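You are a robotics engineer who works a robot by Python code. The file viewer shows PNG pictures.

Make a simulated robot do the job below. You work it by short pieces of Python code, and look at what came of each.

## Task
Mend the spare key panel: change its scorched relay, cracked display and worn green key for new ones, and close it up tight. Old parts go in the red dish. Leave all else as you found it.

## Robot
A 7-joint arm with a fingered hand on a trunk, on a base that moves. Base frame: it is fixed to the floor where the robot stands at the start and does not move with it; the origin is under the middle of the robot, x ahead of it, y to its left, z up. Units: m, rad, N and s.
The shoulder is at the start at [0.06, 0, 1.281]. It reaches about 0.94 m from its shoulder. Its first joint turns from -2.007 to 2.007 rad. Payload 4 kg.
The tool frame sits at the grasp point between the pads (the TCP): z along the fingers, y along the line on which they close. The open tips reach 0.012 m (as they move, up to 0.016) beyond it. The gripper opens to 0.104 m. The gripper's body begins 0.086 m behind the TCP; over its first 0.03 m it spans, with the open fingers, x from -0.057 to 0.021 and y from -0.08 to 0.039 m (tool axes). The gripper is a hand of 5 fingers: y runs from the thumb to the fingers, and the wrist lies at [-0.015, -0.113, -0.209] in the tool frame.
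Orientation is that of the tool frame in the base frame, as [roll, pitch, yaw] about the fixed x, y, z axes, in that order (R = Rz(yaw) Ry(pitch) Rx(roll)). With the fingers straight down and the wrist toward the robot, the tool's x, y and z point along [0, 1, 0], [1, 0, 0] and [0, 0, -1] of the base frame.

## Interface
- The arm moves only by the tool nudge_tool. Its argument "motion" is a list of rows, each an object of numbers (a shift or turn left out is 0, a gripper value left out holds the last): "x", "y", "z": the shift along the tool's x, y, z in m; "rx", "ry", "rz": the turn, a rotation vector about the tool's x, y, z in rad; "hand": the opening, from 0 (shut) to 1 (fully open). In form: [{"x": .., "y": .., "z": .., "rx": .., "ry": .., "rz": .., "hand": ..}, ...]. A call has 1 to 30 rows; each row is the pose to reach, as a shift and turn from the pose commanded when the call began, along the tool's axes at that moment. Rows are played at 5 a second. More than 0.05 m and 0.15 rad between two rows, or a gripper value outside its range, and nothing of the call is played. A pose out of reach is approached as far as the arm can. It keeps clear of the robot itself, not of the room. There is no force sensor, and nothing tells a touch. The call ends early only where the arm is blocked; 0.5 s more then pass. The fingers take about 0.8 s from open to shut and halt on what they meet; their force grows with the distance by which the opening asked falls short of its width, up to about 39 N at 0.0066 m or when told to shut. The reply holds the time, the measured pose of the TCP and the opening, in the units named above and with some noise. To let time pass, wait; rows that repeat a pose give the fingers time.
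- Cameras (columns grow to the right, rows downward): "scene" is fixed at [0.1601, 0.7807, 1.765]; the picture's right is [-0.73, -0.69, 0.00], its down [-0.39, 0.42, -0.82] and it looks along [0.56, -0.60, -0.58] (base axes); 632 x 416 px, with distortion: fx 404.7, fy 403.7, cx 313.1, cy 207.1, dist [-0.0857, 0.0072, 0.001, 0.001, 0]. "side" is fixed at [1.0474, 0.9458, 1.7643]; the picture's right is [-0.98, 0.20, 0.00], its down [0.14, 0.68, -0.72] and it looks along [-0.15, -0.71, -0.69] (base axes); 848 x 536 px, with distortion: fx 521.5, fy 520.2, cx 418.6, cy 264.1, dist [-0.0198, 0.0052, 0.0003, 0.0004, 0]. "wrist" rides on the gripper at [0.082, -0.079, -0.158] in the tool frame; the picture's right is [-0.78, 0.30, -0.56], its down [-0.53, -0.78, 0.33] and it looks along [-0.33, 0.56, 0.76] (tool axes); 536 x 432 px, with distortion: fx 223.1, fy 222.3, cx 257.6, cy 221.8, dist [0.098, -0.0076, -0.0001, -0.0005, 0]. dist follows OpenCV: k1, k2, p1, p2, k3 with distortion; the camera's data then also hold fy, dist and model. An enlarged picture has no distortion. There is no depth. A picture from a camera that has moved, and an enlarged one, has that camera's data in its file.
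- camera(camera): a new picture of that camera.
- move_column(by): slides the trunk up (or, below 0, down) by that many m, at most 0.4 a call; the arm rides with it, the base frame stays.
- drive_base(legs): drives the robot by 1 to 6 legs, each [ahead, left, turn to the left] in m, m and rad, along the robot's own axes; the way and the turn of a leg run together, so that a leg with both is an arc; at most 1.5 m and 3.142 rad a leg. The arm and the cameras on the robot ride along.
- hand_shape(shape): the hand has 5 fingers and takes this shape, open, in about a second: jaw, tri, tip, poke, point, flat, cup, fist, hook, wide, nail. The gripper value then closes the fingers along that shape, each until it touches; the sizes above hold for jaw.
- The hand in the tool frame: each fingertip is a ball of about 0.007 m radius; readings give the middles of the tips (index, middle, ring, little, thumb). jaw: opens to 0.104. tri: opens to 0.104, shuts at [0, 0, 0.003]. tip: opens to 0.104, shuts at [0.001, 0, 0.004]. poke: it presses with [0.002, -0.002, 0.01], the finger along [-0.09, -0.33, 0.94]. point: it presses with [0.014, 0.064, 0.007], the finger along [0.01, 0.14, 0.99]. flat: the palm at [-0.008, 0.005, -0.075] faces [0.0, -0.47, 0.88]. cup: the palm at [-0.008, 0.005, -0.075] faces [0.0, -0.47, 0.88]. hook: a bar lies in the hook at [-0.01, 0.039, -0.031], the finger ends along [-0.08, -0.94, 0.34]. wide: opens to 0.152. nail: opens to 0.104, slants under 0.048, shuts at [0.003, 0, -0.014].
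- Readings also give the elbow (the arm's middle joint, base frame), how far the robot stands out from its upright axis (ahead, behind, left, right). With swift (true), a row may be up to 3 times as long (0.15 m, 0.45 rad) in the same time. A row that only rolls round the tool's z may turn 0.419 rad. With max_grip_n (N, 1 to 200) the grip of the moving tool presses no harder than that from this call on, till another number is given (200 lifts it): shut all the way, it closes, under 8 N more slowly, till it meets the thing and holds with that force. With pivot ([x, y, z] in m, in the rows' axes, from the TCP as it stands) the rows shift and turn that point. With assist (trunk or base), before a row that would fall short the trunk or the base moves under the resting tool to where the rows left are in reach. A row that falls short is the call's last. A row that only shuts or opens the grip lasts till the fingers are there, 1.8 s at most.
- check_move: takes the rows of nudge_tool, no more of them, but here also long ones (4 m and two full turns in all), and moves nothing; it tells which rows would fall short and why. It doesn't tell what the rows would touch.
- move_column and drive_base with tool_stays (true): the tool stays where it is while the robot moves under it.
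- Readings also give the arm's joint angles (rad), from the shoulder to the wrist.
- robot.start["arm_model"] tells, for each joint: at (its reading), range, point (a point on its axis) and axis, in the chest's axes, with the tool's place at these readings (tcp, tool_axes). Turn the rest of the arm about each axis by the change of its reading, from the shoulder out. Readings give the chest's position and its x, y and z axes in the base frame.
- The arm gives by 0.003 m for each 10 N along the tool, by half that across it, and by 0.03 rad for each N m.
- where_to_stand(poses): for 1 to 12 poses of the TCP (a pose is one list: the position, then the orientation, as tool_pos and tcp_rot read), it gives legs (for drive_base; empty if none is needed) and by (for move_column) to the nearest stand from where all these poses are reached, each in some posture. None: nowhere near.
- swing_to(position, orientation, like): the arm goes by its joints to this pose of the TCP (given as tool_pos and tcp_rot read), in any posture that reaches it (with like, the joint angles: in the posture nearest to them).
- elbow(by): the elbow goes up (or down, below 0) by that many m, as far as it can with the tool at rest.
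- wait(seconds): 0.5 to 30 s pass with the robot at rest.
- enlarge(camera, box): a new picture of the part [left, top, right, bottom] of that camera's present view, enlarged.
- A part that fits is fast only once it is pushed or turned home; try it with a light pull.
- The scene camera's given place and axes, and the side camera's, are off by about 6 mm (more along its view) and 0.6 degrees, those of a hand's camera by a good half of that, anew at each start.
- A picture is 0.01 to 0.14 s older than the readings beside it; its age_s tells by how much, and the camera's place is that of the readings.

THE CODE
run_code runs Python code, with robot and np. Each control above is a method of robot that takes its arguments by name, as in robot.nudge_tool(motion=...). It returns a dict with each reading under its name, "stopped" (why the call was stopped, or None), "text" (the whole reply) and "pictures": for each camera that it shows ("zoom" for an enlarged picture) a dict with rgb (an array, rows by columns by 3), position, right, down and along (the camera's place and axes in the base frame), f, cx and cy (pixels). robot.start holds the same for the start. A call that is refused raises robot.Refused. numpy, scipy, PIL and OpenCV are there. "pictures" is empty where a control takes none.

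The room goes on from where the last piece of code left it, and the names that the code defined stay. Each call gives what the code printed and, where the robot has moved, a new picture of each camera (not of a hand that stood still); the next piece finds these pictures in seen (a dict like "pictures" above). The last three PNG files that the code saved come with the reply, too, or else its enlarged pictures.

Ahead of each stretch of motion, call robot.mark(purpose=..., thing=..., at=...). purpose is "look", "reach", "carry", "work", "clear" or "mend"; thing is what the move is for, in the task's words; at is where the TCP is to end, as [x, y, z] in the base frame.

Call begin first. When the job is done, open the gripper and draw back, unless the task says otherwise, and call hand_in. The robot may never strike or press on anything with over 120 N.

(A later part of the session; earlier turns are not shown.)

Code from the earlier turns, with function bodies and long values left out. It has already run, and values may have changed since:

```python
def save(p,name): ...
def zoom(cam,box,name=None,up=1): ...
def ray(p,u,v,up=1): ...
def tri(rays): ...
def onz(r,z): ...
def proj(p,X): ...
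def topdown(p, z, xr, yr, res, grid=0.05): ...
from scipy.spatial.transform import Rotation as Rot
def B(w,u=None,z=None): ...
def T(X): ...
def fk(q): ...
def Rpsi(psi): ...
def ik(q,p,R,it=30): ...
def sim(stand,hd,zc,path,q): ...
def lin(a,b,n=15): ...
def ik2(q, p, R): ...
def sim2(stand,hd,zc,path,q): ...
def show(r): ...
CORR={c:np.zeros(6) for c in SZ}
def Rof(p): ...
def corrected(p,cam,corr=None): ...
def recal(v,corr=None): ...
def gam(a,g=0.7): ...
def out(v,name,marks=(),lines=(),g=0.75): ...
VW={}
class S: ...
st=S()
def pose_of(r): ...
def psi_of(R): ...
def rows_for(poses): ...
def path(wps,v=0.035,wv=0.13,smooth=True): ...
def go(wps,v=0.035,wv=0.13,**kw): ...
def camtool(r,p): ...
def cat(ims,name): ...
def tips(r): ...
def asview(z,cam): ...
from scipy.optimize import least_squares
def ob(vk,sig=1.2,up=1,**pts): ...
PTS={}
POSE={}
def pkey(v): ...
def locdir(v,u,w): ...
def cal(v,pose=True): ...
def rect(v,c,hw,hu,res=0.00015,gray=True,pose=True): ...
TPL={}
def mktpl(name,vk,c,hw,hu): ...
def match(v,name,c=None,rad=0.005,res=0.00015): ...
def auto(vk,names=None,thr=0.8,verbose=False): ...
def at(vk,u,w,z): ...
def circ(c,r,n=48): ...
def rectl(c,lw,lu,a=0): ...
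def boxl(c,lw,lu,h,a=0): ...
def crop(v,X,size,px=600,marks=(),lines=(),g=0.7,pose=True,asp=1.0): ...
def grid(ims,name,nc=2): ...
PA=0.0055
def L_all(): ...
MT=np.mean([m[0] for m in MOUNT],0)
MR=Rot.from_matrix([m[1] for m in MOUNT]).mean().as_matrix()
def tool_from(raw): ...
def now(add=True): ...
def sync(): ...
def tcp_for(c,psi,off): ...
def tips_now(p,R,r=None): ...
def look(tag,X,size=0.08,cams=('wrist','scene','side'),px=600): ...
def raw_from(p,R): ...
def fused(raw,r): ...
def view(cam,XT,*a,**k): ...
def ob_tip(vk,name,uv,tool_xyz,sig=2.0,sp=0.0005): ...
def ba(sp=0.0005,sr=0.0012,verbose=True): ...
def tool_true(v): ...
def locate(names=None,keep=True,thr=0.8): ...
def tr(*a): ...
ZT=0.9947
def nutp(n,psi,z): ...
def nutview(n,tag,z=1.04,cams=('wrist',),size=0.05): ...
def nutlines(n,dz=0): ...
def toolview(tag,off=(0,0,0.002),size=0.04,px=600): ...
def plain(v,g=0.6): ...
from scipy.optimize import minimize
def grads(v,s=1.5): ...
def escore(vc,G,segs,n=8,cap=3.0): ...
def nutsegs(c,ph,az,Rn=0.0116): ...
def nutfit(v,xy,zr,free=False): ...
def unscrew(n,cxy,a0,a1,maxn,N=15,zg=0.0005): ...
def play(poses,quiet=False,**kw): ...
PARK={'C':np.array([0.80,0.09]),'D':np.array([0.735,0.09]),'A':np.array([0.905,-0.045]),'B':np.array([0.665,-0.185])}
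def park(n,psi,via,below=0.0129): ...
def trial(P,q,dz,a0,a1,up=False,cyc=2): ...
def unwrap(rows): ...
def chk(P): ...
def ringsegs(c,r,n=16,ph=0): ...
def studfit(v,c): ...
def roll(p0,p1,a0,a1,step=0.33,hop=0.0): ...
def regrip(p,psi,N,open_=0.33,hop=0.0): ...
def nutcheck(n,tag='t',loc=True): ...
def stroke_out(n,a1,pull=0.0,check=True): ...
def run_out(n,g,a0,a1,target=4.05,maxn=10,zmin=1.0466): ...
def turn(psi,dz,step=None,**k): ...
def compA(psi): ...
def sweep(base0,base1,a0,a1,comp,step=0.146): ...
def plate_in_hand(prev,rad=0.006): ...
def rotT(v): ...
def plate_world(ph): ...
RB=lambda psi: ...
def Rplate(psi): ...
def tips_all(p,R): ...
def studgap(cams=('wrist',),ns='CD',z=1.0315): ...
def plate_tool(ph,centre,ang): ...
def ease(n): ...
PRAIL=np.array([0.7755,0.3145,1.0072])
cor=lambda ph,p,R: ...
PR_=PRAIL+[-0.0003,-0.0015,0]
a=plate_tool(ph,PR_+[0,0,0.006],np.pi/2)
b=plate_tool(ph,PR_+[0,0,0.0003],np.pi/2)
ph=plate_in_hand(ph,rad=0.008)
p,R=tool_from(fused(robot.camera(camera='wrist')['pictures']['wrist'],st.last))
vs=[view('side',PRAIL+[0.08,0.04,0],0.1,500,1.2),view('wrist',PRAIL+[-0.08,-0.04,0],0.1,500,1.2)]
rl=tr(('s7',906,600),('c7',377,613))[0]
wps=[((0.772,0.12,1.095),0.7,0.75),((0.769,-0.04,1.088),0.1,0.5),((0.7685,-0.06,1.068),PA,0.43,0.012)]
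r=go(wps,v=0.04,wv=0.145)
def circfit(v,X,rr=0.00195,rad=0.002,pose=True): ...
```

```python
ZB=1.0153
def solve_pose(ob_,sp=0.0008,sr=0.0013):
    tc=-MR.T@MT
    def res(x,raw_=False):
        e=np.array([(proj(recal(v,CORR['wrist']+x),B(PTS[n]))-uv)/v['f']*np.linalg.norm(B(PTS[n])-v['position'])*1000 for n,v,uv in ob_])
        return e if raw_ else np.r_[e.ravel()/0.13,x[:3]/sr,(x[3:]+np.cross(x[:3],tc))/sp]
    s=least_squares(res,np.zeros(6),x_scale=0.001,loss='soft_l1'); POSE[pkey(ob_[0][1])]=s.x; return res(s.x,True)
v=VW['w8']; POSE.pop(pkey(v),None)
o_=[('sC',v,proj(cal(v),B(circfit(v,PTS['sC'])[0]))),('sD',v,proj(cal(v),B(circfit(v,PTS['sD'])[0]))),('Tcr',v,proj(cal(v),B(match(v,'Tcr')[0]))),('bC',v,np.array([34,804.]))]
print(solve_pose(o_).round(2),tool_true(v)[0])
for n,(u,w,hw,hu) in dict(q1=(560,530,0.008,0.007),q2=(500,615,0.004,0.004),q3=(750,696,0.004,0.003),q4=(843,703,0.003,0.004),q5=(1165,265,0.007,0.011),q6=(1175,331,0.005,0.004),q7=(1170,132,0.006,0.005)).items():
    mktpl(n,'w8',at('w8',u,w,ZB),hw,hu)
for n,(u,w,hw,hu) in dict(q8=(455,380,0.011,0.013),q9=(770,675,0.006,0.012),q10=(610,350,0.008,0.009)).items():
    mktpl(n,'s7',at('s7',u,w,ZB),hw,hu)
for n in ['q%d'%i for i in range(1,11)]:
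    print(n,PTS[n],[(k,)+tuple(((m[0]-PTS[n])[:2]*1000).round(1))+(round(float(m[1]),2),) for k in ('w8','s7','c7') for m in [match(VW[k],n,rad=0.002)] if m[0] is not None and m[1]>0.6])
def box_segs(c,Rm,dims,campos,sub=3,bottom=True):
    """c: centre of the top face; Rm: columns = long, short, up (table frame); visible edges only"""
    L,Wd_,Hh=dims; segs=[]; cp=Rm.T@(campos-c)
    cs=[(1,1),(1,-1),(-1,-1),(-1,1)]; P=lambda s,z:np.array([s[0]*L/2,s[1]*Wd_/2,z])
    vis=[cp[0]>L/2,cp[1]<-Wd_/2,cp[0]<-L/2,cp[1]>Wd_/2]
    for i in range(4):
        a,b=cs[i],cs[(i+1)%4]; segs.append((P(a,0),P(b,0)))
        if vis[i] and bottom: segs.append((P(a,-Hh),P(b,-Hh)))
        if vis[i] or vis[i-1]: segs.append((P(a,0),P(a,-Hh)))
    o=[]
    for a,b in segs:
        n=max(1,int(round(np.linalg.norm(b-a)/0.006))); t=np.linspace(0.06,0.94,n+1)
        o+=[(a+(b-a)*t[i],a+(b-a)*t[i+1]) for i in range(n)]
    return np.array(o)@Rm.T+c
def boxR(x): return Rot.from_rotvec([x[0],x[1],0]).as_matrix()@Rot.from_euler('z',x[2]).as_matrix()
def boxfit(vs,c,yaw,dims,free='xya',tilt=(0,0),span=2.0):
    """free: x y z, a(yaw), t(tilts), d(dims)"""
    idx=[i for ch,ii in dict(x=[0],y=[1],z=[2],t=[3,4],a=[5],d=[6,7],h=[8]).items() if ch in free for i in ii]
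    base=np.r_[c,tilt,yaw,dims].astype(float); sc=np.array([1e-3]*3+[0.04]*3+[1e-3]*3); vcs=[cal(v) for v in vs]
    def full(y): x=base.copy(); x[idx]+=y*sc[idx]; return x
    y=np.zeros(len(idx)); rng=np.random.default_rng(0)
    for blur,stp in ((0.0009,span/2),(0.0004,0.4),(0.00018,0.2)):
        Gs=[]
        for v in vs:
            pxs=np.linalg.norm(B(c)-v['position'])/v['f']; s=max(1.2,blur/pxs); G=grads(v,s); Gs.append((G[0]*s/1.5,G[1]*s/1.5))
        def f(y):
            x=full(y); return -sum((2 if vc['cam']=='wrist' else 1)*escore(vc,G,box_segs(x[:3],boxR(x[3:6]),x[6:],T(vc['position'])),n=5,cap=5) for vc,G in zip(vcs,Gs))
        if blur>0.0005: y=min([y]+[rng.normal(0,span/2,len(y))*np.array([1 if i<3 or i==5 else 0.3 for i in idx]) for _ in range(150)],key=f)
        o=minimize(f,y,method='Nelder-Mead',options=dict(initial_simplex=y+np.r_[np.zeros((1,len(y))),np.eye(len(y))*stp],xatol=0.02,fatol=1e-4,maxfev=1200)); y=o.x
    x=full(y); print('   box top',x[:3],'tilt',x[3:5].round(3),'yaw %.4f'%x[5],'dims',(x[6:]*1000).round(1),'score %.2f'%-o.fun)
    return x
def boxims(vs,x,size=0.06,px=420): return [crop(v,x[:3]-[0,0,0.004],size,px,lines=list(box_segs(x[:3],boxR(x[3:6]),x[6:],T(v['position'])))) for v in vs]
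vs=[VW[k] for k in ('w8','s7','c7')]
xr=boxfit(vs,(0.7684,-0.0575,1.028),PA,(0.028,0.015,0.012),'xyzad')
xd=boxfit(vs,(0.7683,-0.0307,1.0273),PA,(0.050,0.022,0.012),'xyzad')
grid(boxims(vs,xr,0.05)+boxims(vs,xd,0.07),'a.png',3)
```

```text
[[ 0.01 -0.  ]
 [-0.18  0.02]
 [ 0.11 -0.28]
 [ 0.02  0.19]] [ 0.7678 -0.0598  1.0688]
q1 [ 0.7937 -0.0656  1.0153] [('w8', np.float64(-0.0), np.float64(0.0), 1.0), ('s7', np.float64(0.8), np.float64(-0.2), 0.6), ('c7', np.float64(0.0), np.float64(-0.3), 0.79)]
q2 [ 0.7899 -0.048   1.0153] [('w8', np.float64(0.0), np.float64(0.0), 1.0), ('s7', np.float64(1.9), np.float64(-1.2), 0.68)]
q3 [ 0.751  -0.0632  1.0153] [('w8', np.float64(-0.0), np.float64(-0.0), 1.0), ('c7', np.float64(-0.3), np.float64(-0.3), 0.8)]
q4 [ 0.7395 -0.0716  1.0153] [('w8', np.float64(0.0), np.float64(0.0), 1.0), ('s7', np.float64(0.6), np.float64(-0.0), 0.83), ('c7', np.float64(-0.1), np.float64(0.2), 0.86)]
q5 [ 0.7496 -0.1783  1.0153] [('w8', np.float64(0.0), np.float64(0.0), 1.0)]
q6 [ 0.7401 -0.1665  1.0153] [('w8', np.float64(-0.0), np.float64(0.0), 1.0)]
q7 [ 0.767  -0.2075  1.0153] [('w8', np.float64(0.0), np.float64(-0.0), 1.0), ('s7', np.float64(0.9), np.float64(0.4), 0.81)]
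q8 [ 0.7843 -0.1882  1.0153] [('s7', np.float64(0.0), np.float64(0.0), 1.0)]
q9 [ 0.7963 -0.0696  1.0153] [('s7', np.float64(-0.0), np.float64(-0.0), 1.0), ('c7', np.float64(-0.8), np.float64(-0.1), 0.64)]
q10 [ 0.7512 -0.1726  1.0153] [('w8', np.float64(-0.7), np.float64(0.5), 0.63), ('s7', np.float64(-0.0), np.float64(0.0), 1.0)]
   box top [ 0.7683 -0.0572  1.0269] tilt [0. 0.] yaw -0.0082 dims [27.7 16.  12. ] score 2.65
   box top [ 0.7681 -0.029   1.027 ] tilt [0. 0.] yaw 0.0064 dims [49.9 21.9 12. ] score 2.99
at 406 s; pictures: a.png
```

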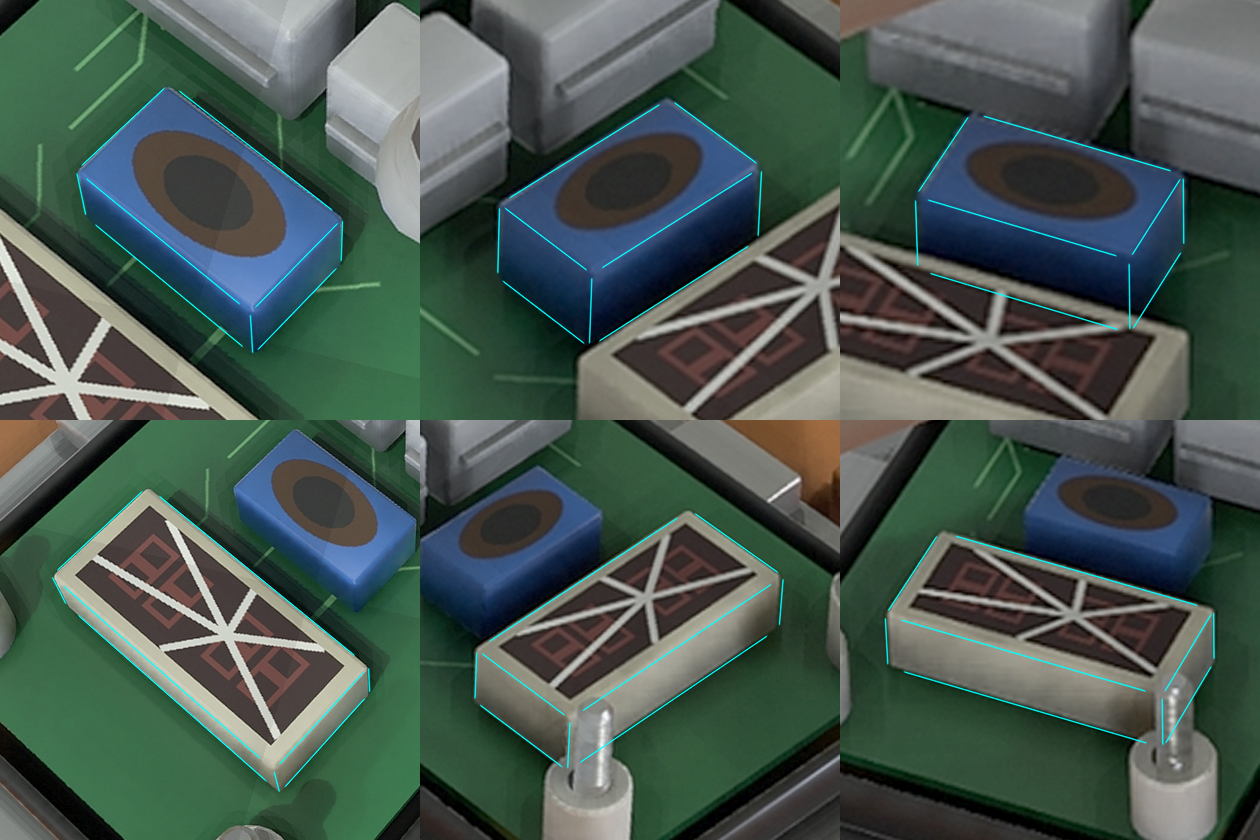

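```python
OPEN=['q1','q2','q3','q4','q5','q6','q7','q8','q10','Tcr']
def visible(pc,X):
    d=B(X)-pc['position']
    if d@pc['along']<0.05: return False
    u,w=proj(pc,B(X))
    if not(6<u<530 and 6<w<426): return False
    return not(u>305 and w>185+(u-320)*0.6 and w<290+(u-310)*1.2)
def locate2(names=None,studs='ABCD',verbose=False):
    raw=robot.camera(camera='wrist')['pictures']['wrist']; pc=corrected(raw,'wrist'); ob_=[]
    for n in names or OPEN:
        if not visible(pc,PTS[n]): continue
        sz=2.3*(max(TPL[n][1:3])+0.003); v=view('wrist',PTS[n],sz,int(sz/0.00016)); X,s=match(v,n,rad=0.003)
        if X is not None and s>0.72: ob_.append((n,v,proj(cal(v),B(X))))
    for n in studs:
        if not visible(pc,PTS['s'+n]): continue
        v=view('wrist',PTS['s'+n],0.016,130); X,s=circfit(v,PTS['s'+n],rad=0.0025)
        if s>0.42: ob_.append(('s'+n,v,proj(cal(v),B(X))))
    if not ob_: print('   locate: nothing seen'); return None
    e=solve_pose(ob_); ok=np.linalg.norm(e,axis=1)<0.6
    if not ok.all() and ok.sum()>=2: ob_=[o for o,k in zip(ob_,ok) if k]; e=solve_pose(ob_)
    p,R=tool_true(ob_[0][1]); st.loc=(p,R)
    print('   located',p,'psi %.4f'%psi_of(R),'tilt',T(R[:,2])[:2],'vs cmd',((p-st.p)*1000).round(1),'vs reading',((p-pose_of(st.last)[0])*1000).round(1),[o[0] for o in ob_],'rms mm %.2f'%np.sqrt((e**2).mean()))
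    return p,R
REL=np.array([0.7682,-0.0572,1.0273]); DSP=np.array([0.7681,-0.0290,1.0273]); DR=(0.028,0.016,0.012); DD=(0.050,0.022,0.012)
TOFF=np.array([0.0006,-0.0005,0])
p,R=locate2()
g=tcp_for(REL,PA,TOFF); g[2]=1.0277; print(g)
gc=g-0.6*np.r_[(p-st.p)[:2],0]
r=go([(gc+[0,0,0.018],PA,0.40,0.015),(gc+[0,0,0.005],PA,None,0.008),(gc,PA,None,0.004)]); print(r['fingertips'])
p,R=locate2(); print('off target mm',((p-g)*1000).round(1))
vs=look('t2',REL,0.07,px=500)
grid([crop(w,REL,0.07,450,marks=tips_all(p,R)[[0,4]]) for w in vs],'a.png',3)
```

```text
located [ 0.7678 -0.0599  1.0687] psi 0.0078 tilt [-0.      0.0023] vs cmd [-0.7  0.1  0.7] vs reading [-1.  -0.1 -0.8] ['q1', 'q2', 'q3', 'q4', 'q5', 'q6', 'q7', 'Tcr', 'sB', 'sC'] rms mm 0.12
[ 0.7687 -0.0578  1.0277]
t=408.1 [ 0.7688 -0.0586  1.0281] psi 0.009 gap 0.0426 err mm [-0.3 -0.8  0.4] mrad [ 3. -0.  4.] 
[[0.0004, 0.0283, 0.004], [-0.0095, -0.004, -0.0475], [-0.0252, -0.0063, -0.0553], [-0.0367, -0.0081, -0.0614], [-0.001, -0.0284, 0.0032]]
   located [ 0.7696 -0.0577  1.0273] psi 0.0077 tilt [0.0009 0.0018] vs cmd [ 0.5  0.2 -0.4] vs reading [ 0.8  0.9 -0.8] ['q2', 'Tcr', 'sC', 'sD'] rms mm 0.16
off target mm [ 0.9  0.1 -0.4]
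at 408 s; pictures: scene, wrist, side, a.png
```

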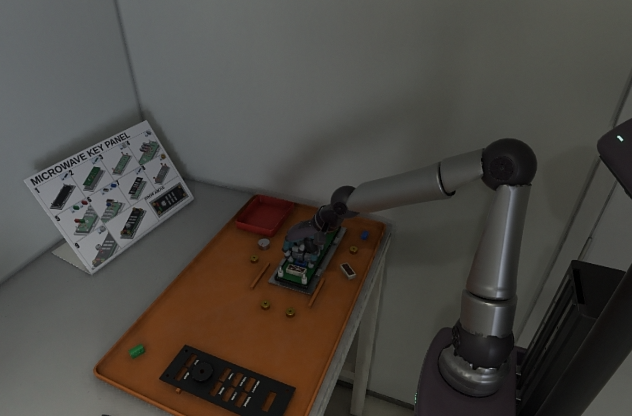

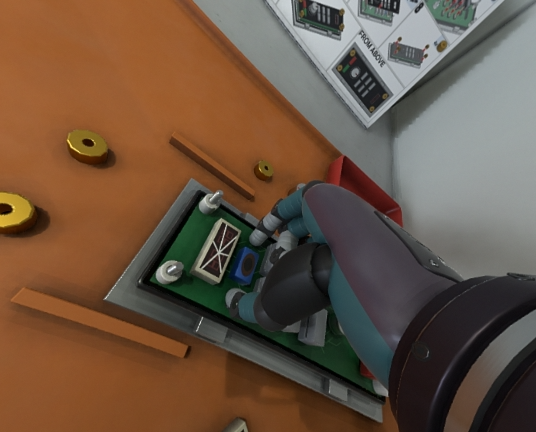

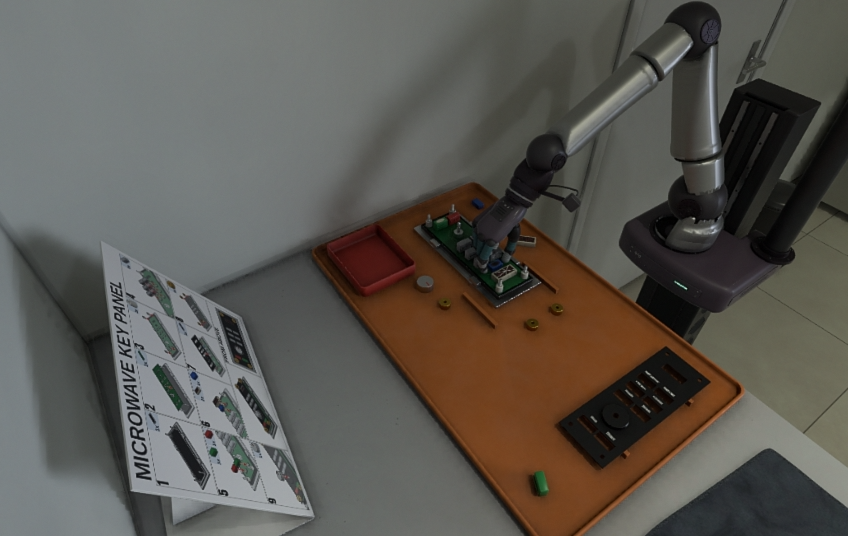

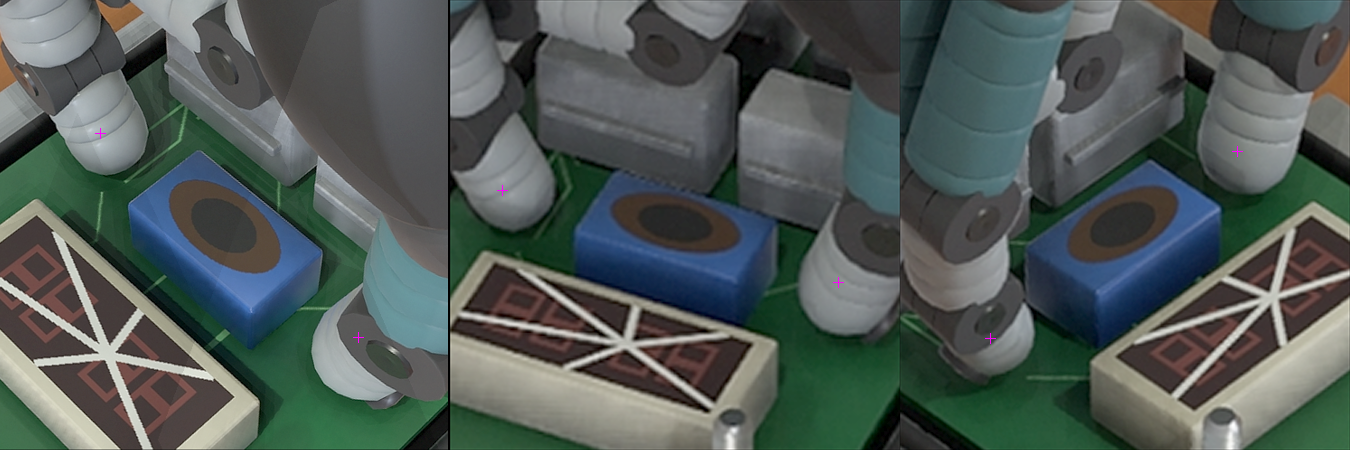

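```python
robot.mark(purpose='work',thing='scorched relay',at=B(st.p+[0,0,0.03]).tolist())
r=play([(st.p,st.R,0.0)],max_grip_n=18); print(r['fingertips'][0],r['fingertips'][4])
RG=locate2(); va=toolview('rel_old0',size=0.06); RCMD=st.p.copy()
r=go([(st.p+[0,0,0.009],st.R,None,0.003),(st.p+[0,0,0.026],st.R,None,0.009)]); print(r['fingertips'][0],r['fingertips'][4])
p,R=locate2(); vb=toolview('rel_old1',size=0.06)
vs=[vb]+look('t2',REL+[0,0,0.012],0.08,cams=('scene','side'))
x=boxfit(vs,REL+p-RG[0],PA,DR,'xyzat'); print('in hand at grip',RG[1].T@B(REL-RG[0]),'now',R.T@B(x[:3]-p))
VW['relsock']=view('wrist',[*REL[:2],ZB+0.003],0.04,450)
grid(boxims(vs,x,0.07,450)+[plain(VW['relsock'])],'a.png',4)
```

```text
t=409.8 [ 0.7686 -0.0587  1.0282] psi 0.007 gap 0.023 err mm [-0.5 -0.9  0.5] mrad [ 3. -0.  2.] 
[0.0027, 0.0183, 0.004] [0.0011, -0.0178, 0.0029]
   located [ 0.7689 -0.0579  1.0278] psi 0.0055 tilt [0.0006 0.0013] vs cmd [-0.2 -0.1  0.1] vs reading [ 0.3  0.8 -0.4] ['q2', 'Tcr', 'sC', 'sD'] rms mm 0.23
t=411.3 [ 0.769  -0.0598  1.0503] psi 0.007 gap 0.0218 err mm [-0.1 -2.  -3.4] mrad [5. 2. 2.] 
[0.0027, 0.0183, 0.004] [0.0011, -0.0178, 0.0029]
   located [ 0.7679 -0.0578  1.0486] psi 0.0056 tilt [-0.0013  0.0037] vs cmd [-1.2  0.1 -5.1] vs reading [-1.1  2.1 -1.7] ['sD'] rms mm 0.02
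   box top [ 0.7675 -0.0574  1.0465] tilt [0.035 0.023] yaw 0.0441 dims [28. 16. 12.] score 1.93
in hand at grip [ 0.0007 -0.0007  0.0005] now [ 0.0004 -0.0004  0.0021]
at 411 s; pictures: scene, wrist, side, a.png
```

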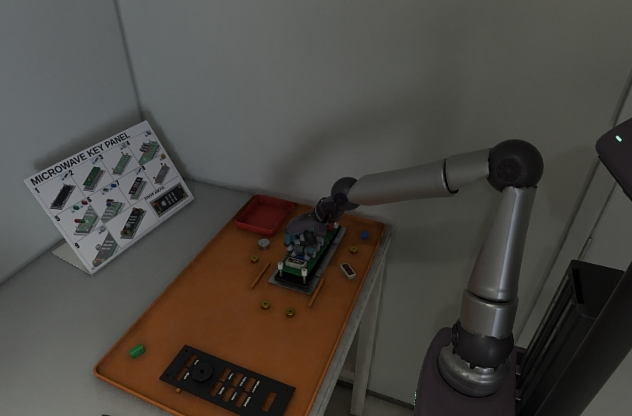

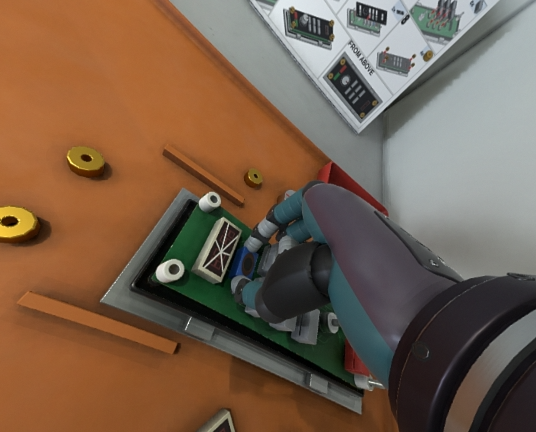

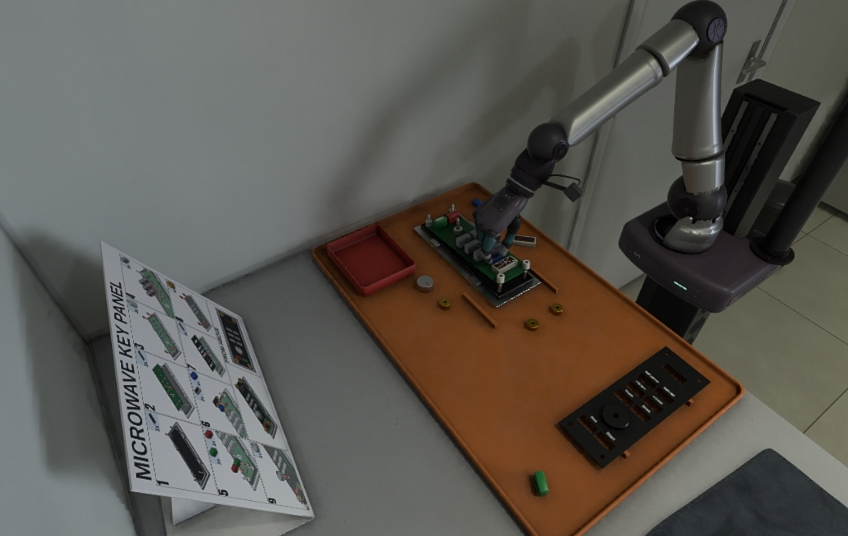

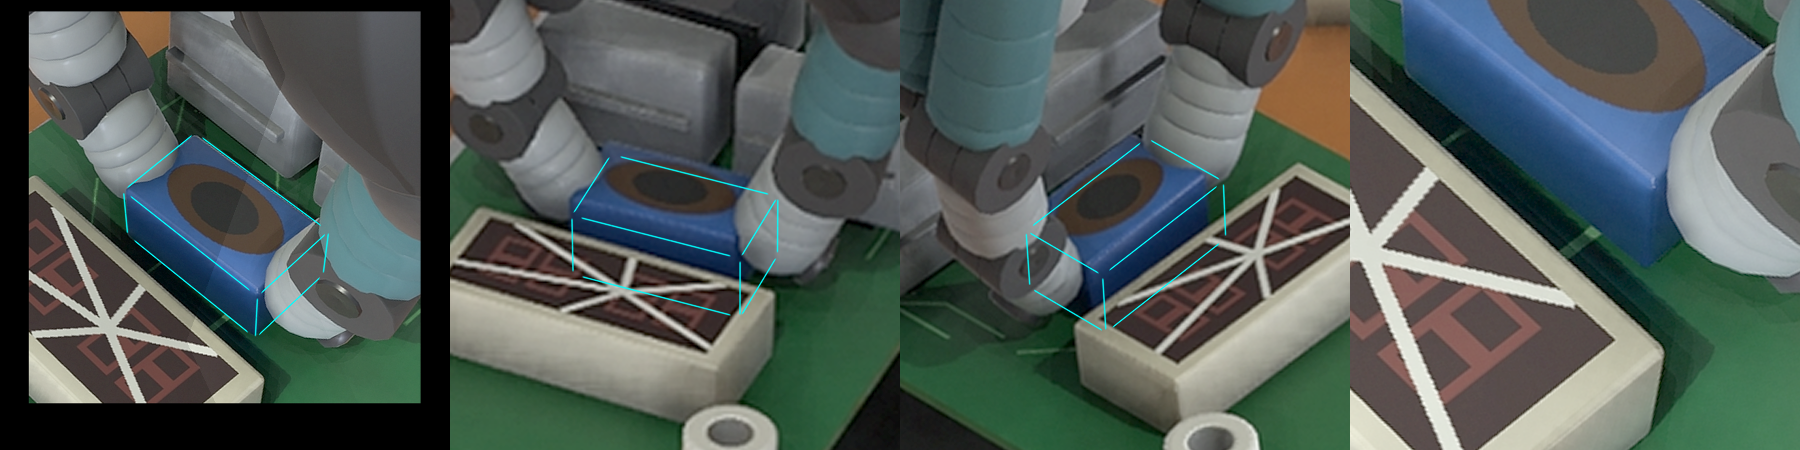

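```python
vs=[view('side',(0.77,-0.125,1.03),0.21,800,1.45),view('scene',(0.77,-0.06,1.03),0.18,800,1.0)]
cat([plain(v) for v in vs],'a.png')
ims=[]
for n in 'CD':
    for cam in ('wrist','scene','side'):
        X=[*PTS[n][:2],1.04]; v=view(cam,X,0.055,400); ims.append(crop(v,X,0.055,400,marks=[PTS['s'+n]],g=0.6))
grid(ims,'b.png',3)
```

```text
at 411 s; pictures: a.png, b.png
```

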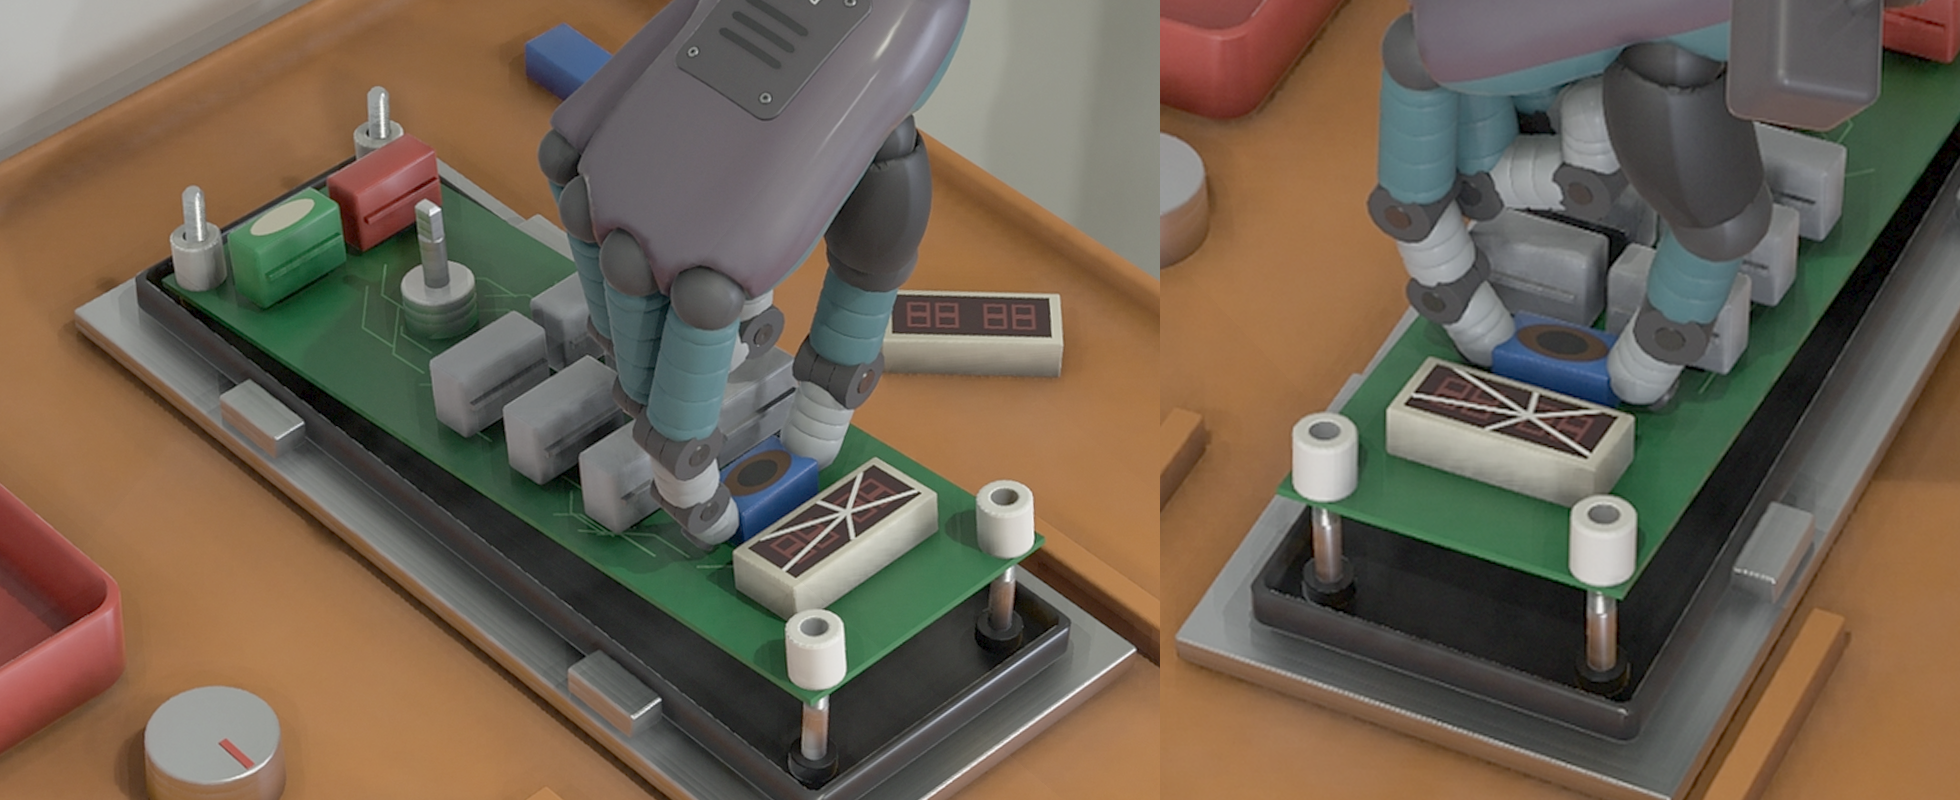

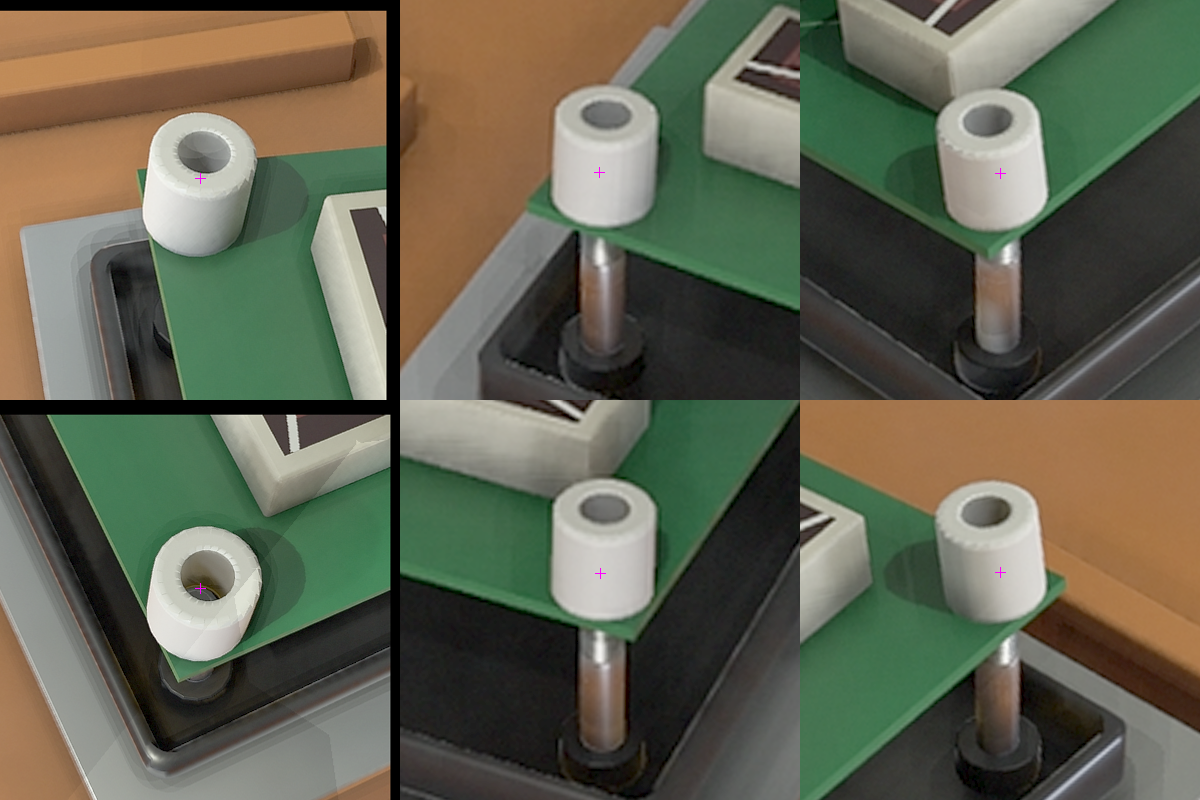

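```python
robot.mark(purpose='mend',thing='circuit board',at=B(RCMD).tolist())
r=go([(RCMD+[0,0,0.016],st.R,None,0.0025)])
ims=[]
for n in 'CD':
    X=[*PTS[n][:2],1.036]; v=view('scene',X,0.055,300); ims.append(crop(v,X,0.055,350,marks=[PTS['s'+n]],g=0.6))
X=match(view('wrist',PTS['Tcr']+[0,0,0.018],0.04,300),'Tcr',PTS['Tcr']+[0,0,0.018]); print(X)
grid(ims,'a.png',2)
```

```text
t=412.6 [ 0.7691 -0.0591  1.0437] psi 0.009 gap 0.0214 err mm [-0.1 -1.3  0. ] mrad [ 2. -0.  4.] 
(array([ 0.7636, -0.0309,  1.0452]), np.float32(0.98752373))
at 413 s; pictures: scene, wrist, side, a.png
```

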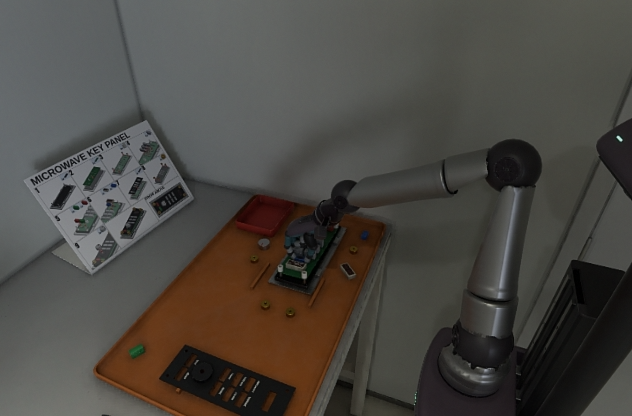

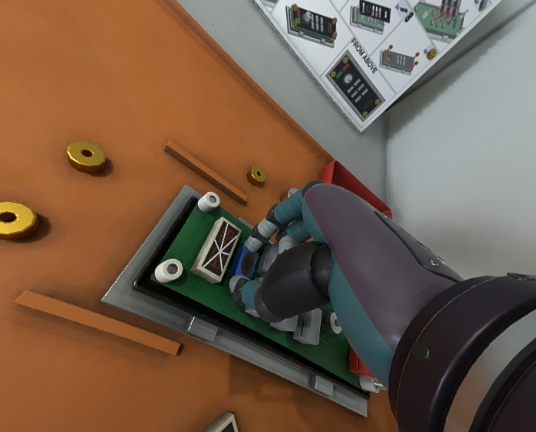

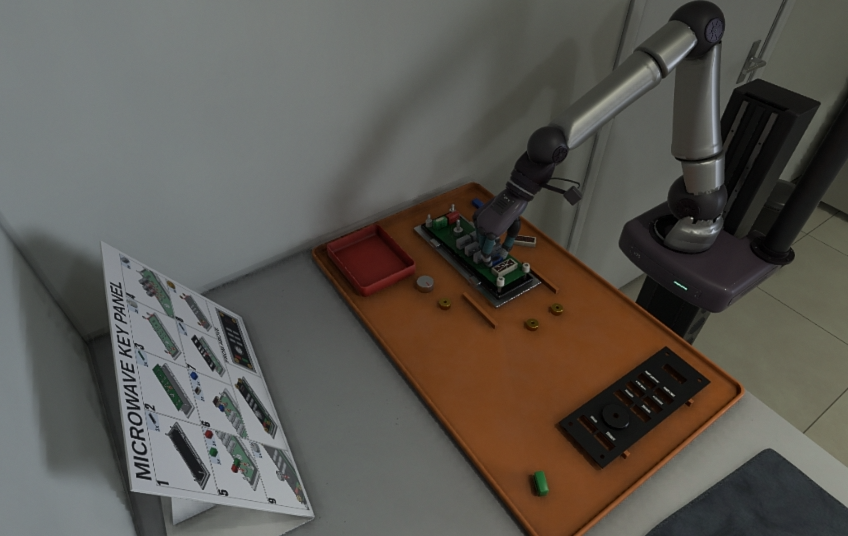

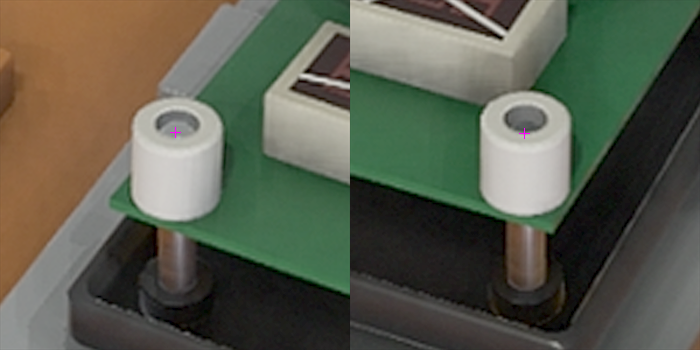

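```python
r=go([(RCMD+[0,0,0.003],st.R,None,0.0035),(RCMD+[0,0,-0.0005],st.R,None,0.002)])
p,R=locate2(studs='CD')
def pcb_state():
    o={}
    for n in 'CD':
        v=view('scene',[*PTS[n][:2],1.027],0.05,300); o[n]=crop(v,[*PTS[n][:2],1.027],0.05,350,lines=[circ([*PTS[n][:2],1.0293],0.007),circ([*PTS[n][:2],ZB],0.007)],g=0.6)
    return list(o.values())
ims=pcb_state()
robot.mark(purpose='work',thing='scorched relay',at=B(RCMD).tolist())
piv=np.array([REL[0]-0.014,REL[1],ZB]); P=[]
for a in (0.04,0.08,0.12,0.16):
    Q=rotT([0,-a,0]); P.append((piv+T(Q@B(RCMD+[0,0,-0.002]-piv)),Q@Rpsi(PA),None))
r=play(P,max_grip_n=28); print(r['fingertips'][0],r['fingertips'][4])
ims+=pcb_state(); ims+=[plain(view('scene',REL,0.06,350)),plain(view('wrist',REL,0.06,350))]
grid(ims,'a.png',3)
```

```text
t=414.2 [ 0.7692 -0.0577  1.0278] psi 0.008 gap 0.0214 err mm [0.1 0.2 0.6] mrad [ 1. -1.  3.] 
   located [ 0.7688 -0.0581  1.0281] psi 0.0064 tilt [0.0007 0.0009] vs cmd [-0.3 -0.3  0.9] vs reading [-0.4 -0.5  0.3] ['q2', 'Tcr', 'sC', 'sD'] rms mm 0.20
t=415.6 [ 0.7674 -0.0584  1.0301] psi 0.007 gap 0.0194 err mm [ 0.1 -0.6  2.2] mrad [-0.  6.  2.] 
[0.0007, 0.0182, 0.0042] [0.0039, -0.018, 0.0033]
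at 416 s; pictures: scene, wrist, side, a.png
```

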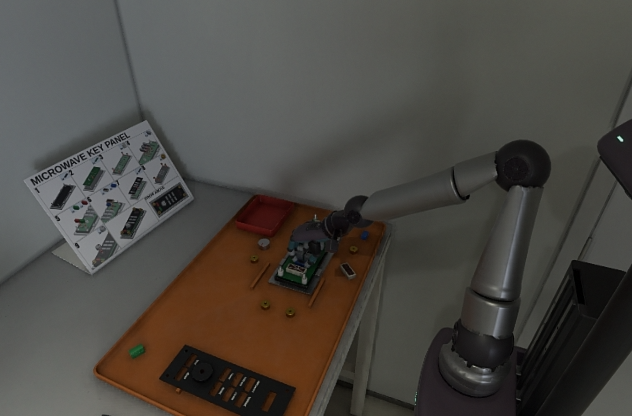

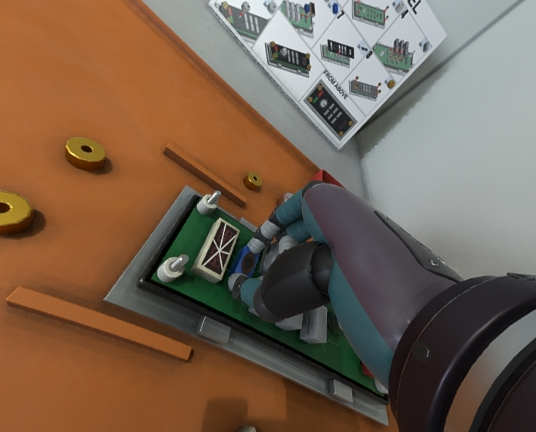

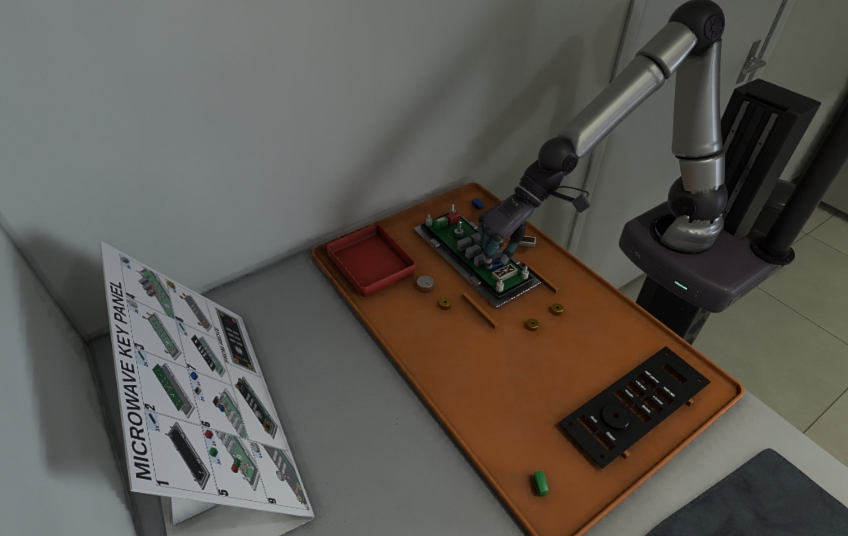

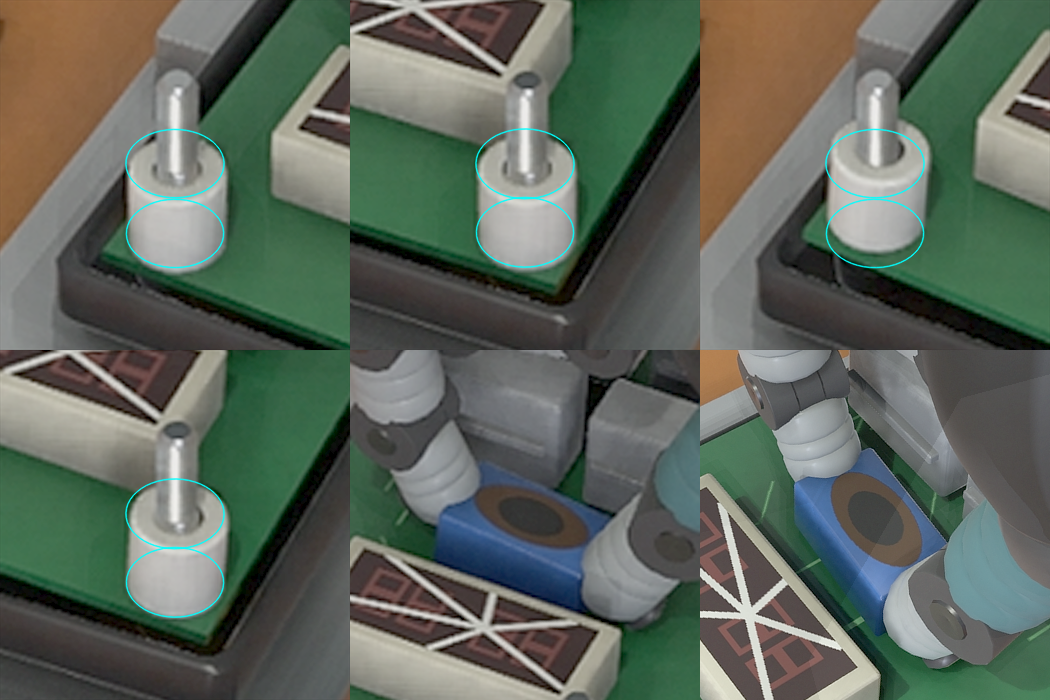

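```python
def nutxy(v,xy,z,rad=0.003,held=True):
    vc=cal(v); cp=T(vc['position']); az=np.arctan2(cp[1]-xy[1],cp[0]-xy[0]); xy=np.array(xy[:2],float)
    sg=lambda x:np.r_[nutsegs([xy[0]+x[0]*1e-3,xy[1]+x[1]*1e-3,z],x[2]*0.1,az),ringsegs([xy[0]+x[0]*1e-3,xy[1]+x[1]*1e-3,z-0.0004],0.0033,12,x[2]*0.1)[::2]]
    G=grads(v,4); G=(G[0]*2,G[1]*2); g=np.arange(-rad,rad+1e-9,0.0005)*1e3
    b=max((escore(vc,G,sg((a,b_,ph)),n=4),a,b_,ph) for a in g for b_ in g for ph in (0,1.3,2.6,3.9)); G=grads(v,1.5)
    b=max((escore(vc,G,sg((b[1]+a,b[2]+b_,ph))),b[1]+a,b[2]+b_,ph) for a in (-.5,-.25,0,.25,.5) for b_ in (-.5,-.25,0,.25,.5) for ph in np.arange(0,5.23,0.45))
    o=minimize(lambda x:-escore(vc,G,sg(x)),b[1:],method='Nelder-Mead',options=dict(initial_simplex=np.array(b[1:])+np.r_[np.zeros((1,3)),np.eye(3)*0.15],xatol=0.01))
    c=np.array([xy[0]+o.x[0]*1e-3,xy[1]+o.x[1]*1e-3,z]); return c,-o.fun,crop(v,c,0.04,400,lines=list(sg(o.x)))
def vtool(v): return tool_true(v)
play([(RCMD+[0,0,0.0005],rotT([0,-0.08,0])@Rpsi(PA),None),(RCMD+[0,0,0.0005],Rpsi(PA),None),(RCMD+[0,0,0.0005],Rpsi(PA),0.40)],quiet=True)
robot.mark(purpose='mend',thing='thumb nut',at=B(*PARK['C'],1.0075).tolist())
go([(RCMD+[0,0,0.02],PA,None,0.01),(RCMD+[0,0.005,0.048],PA,None)],quiet=True)
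r=robot.hand_shape(shape='tri'); st.hand=1.0; st.last=r
nc=np.array([*PARK['C'],ZT+0.0125])
r=go([((0.785,0.02,1.075),0.7,0.6),((0.80,0.085,1.05),1.3,0.4),(nc+[0,0,0.022],1.5,0.35,0.012)],wv=0.145); st.psi=1.5
v=view('wrist',nc,0.05,500); c,s,im=nutxy(v,nc,ZT+0.012); p,R=vtool(v); print('nut',c,s,'tool',p,'nut - tool',c-p)
grid([im]+pcb_state(),'a.png',3)
```

```text
t=422.7 [0.8009 0.0897 1.0305] psi 1.498 gap 0.0354 err mm [ 0.9 -0.3  1.3] mrad [-1. -1. -2.] 
nut [0.7985 0.0909 1.0067] 0.9094086100938973 tool [0.7988 0.0905 1.0305] nut - tool [-0.0003  0.0004 -0.0238]
at 423 s; pictures: scene, wrist, side, a.png
```

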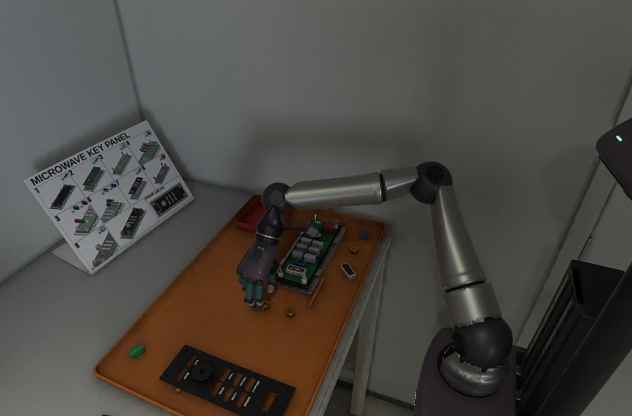

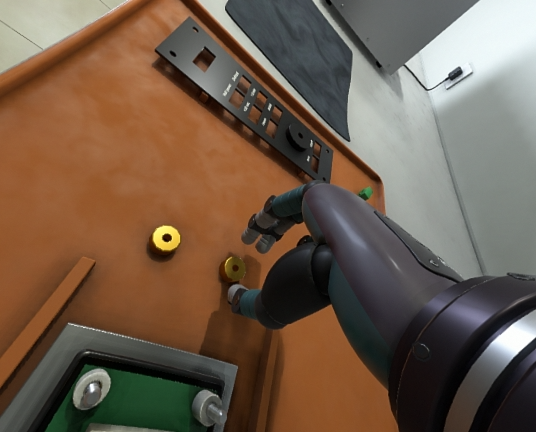

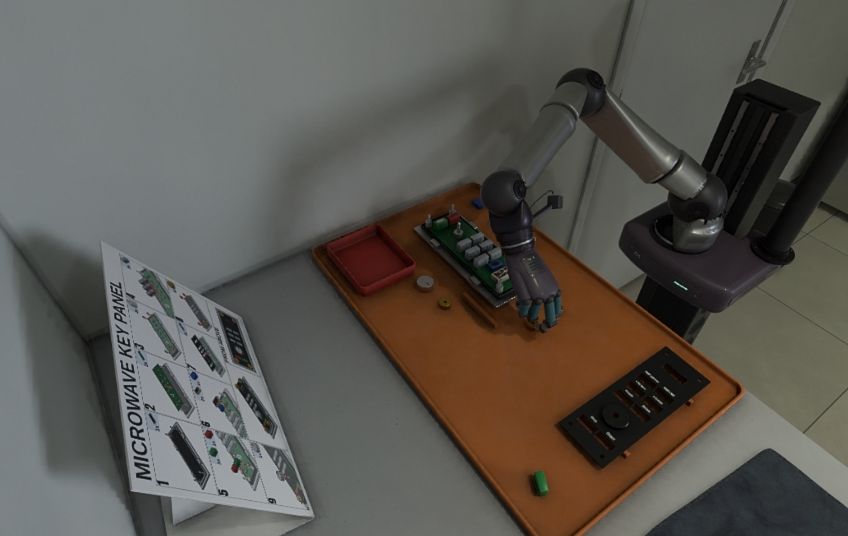

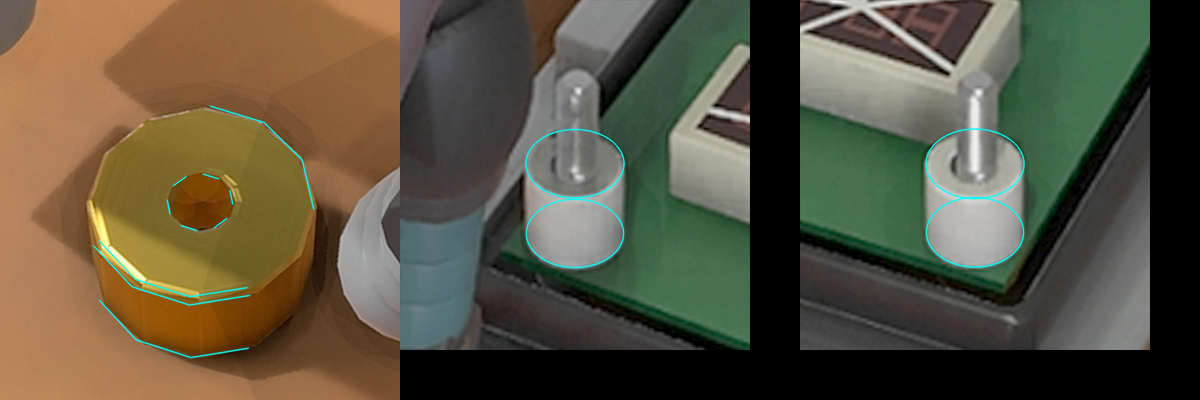

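```python
_fused=fused
def fused(raw,r):
    o=_fused(raw,r); o['position']=o['position']-[0,0,0.0008]; return o
def descend(g,psi,first=0.005,hand=None):
    R=Rpsi(psi) if np.isscalar(psi) else psi
    return go([(g+[0,0,first],R,hand,0.012),(g,R,None,0.004)],quiet=True)
def nut_pick(c,p,psi,N=12):
    """c, p: nut and tool as seen in the last wrist view"""
    g=st.p+(c-p); g[2]=ZT+0.0128; descend(g,psi); r=play([(st.p,st.R,0.0)],max_grip_n=N)
    v=toolview('t',size=0.045); p,R=vtool(v); c,s,im=nutxy(v,p,ZT+0.012,rad=0.003); o=R.T@B(c-p)
    print('   nut in hand mm',(o*1000).round(1),'score %.2f'%s,'tool z %.4f'%p[2]); return o,im
def nut_in_hand(o):
    v=toolview('t',size=0.045); p,R=vtool(v); X=p+T(R@o); c,s,im=nutxy(v,X,X[2],rad=0.0015); o=R.T@B(c-p)
    print('   nut in hand mm',(o*1000).round(1),'score %.2f'%s,'at',c); return o,c,im
robot.mark(purpose='reach',thing='thumb nut',at=B(c).tolist())
o,im0=nut_pick(c,p+[0,0,-0.0008],1.5)
robot.mark(purpose='carry',thing='thumb nut',at=B(*PTS['C'][:2],1.048).tolist())
def over(n,o,psi,zt): return tcp_for([*PTS[n][:2],zt],psi,o)
h=over('C',o,1.5,1.061)
r=go([(st.p+[0,0,0.008],1.5,None,0.004),((0.80,0.075,1.05),1.5),((0.801,0.035,1.068),1.5,None,0.025),(h+[0,0.003,0.005],1.5,None,0.018),(h,1.5,None,0.004)])
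p,R=locate2(['Tcr','q1','q2','q3','q4'],studs='D'); o,c,im1=nut_in_hand(o); print('nut vs stud mm',((c-PTS['sC'])*1000).round(1))
X=PTS['sC']+[0,0,0.004]; vs=look('t2',X,0.05,px=450)
grid([im0,im1]+[crop(w,X,0.045,400,lines=[circ(c-[0,0,0.012],0.0116),circ(PTS['sC'],0.002)]) for w in vs],'a.png',3)
```

```text
t=425.6 [0.7995 0.0902 1.0085] psi 1.496 gap 0.0166 err mm [-0.2 -0.3  1. ] mrad [ 1. -0. -4.] 
   nut in hand mm [-0.2 -1.  -0.2] score 0.86 tool z 1.0065
t=428.4 [ 0.8004 -0.0024  1.0591] psi 1.496 gap 0.0165 err mm [-0.6  0.8 -1.7] mrad [ 1. -0. -4.] 
   located [ 0.7994 -0.002   1.0585] psi 1.4968 tilt [-0.0001 -0.0001] vs cmd [-1.5  1.2 -2.3] vs reading [-1.   0.4 -0.6] ['Tcr', 'q3', 'sD'] rms mm 0.19
   nut in hand mm [-0.4 -1.2 -0.2] score 0.66 at [ 0.7998 -0.0032  1.0587]
nut vs stud mm [-1.3  1.  13.5]
at 428 s; pictures: scene, wrist, side, a.png
```

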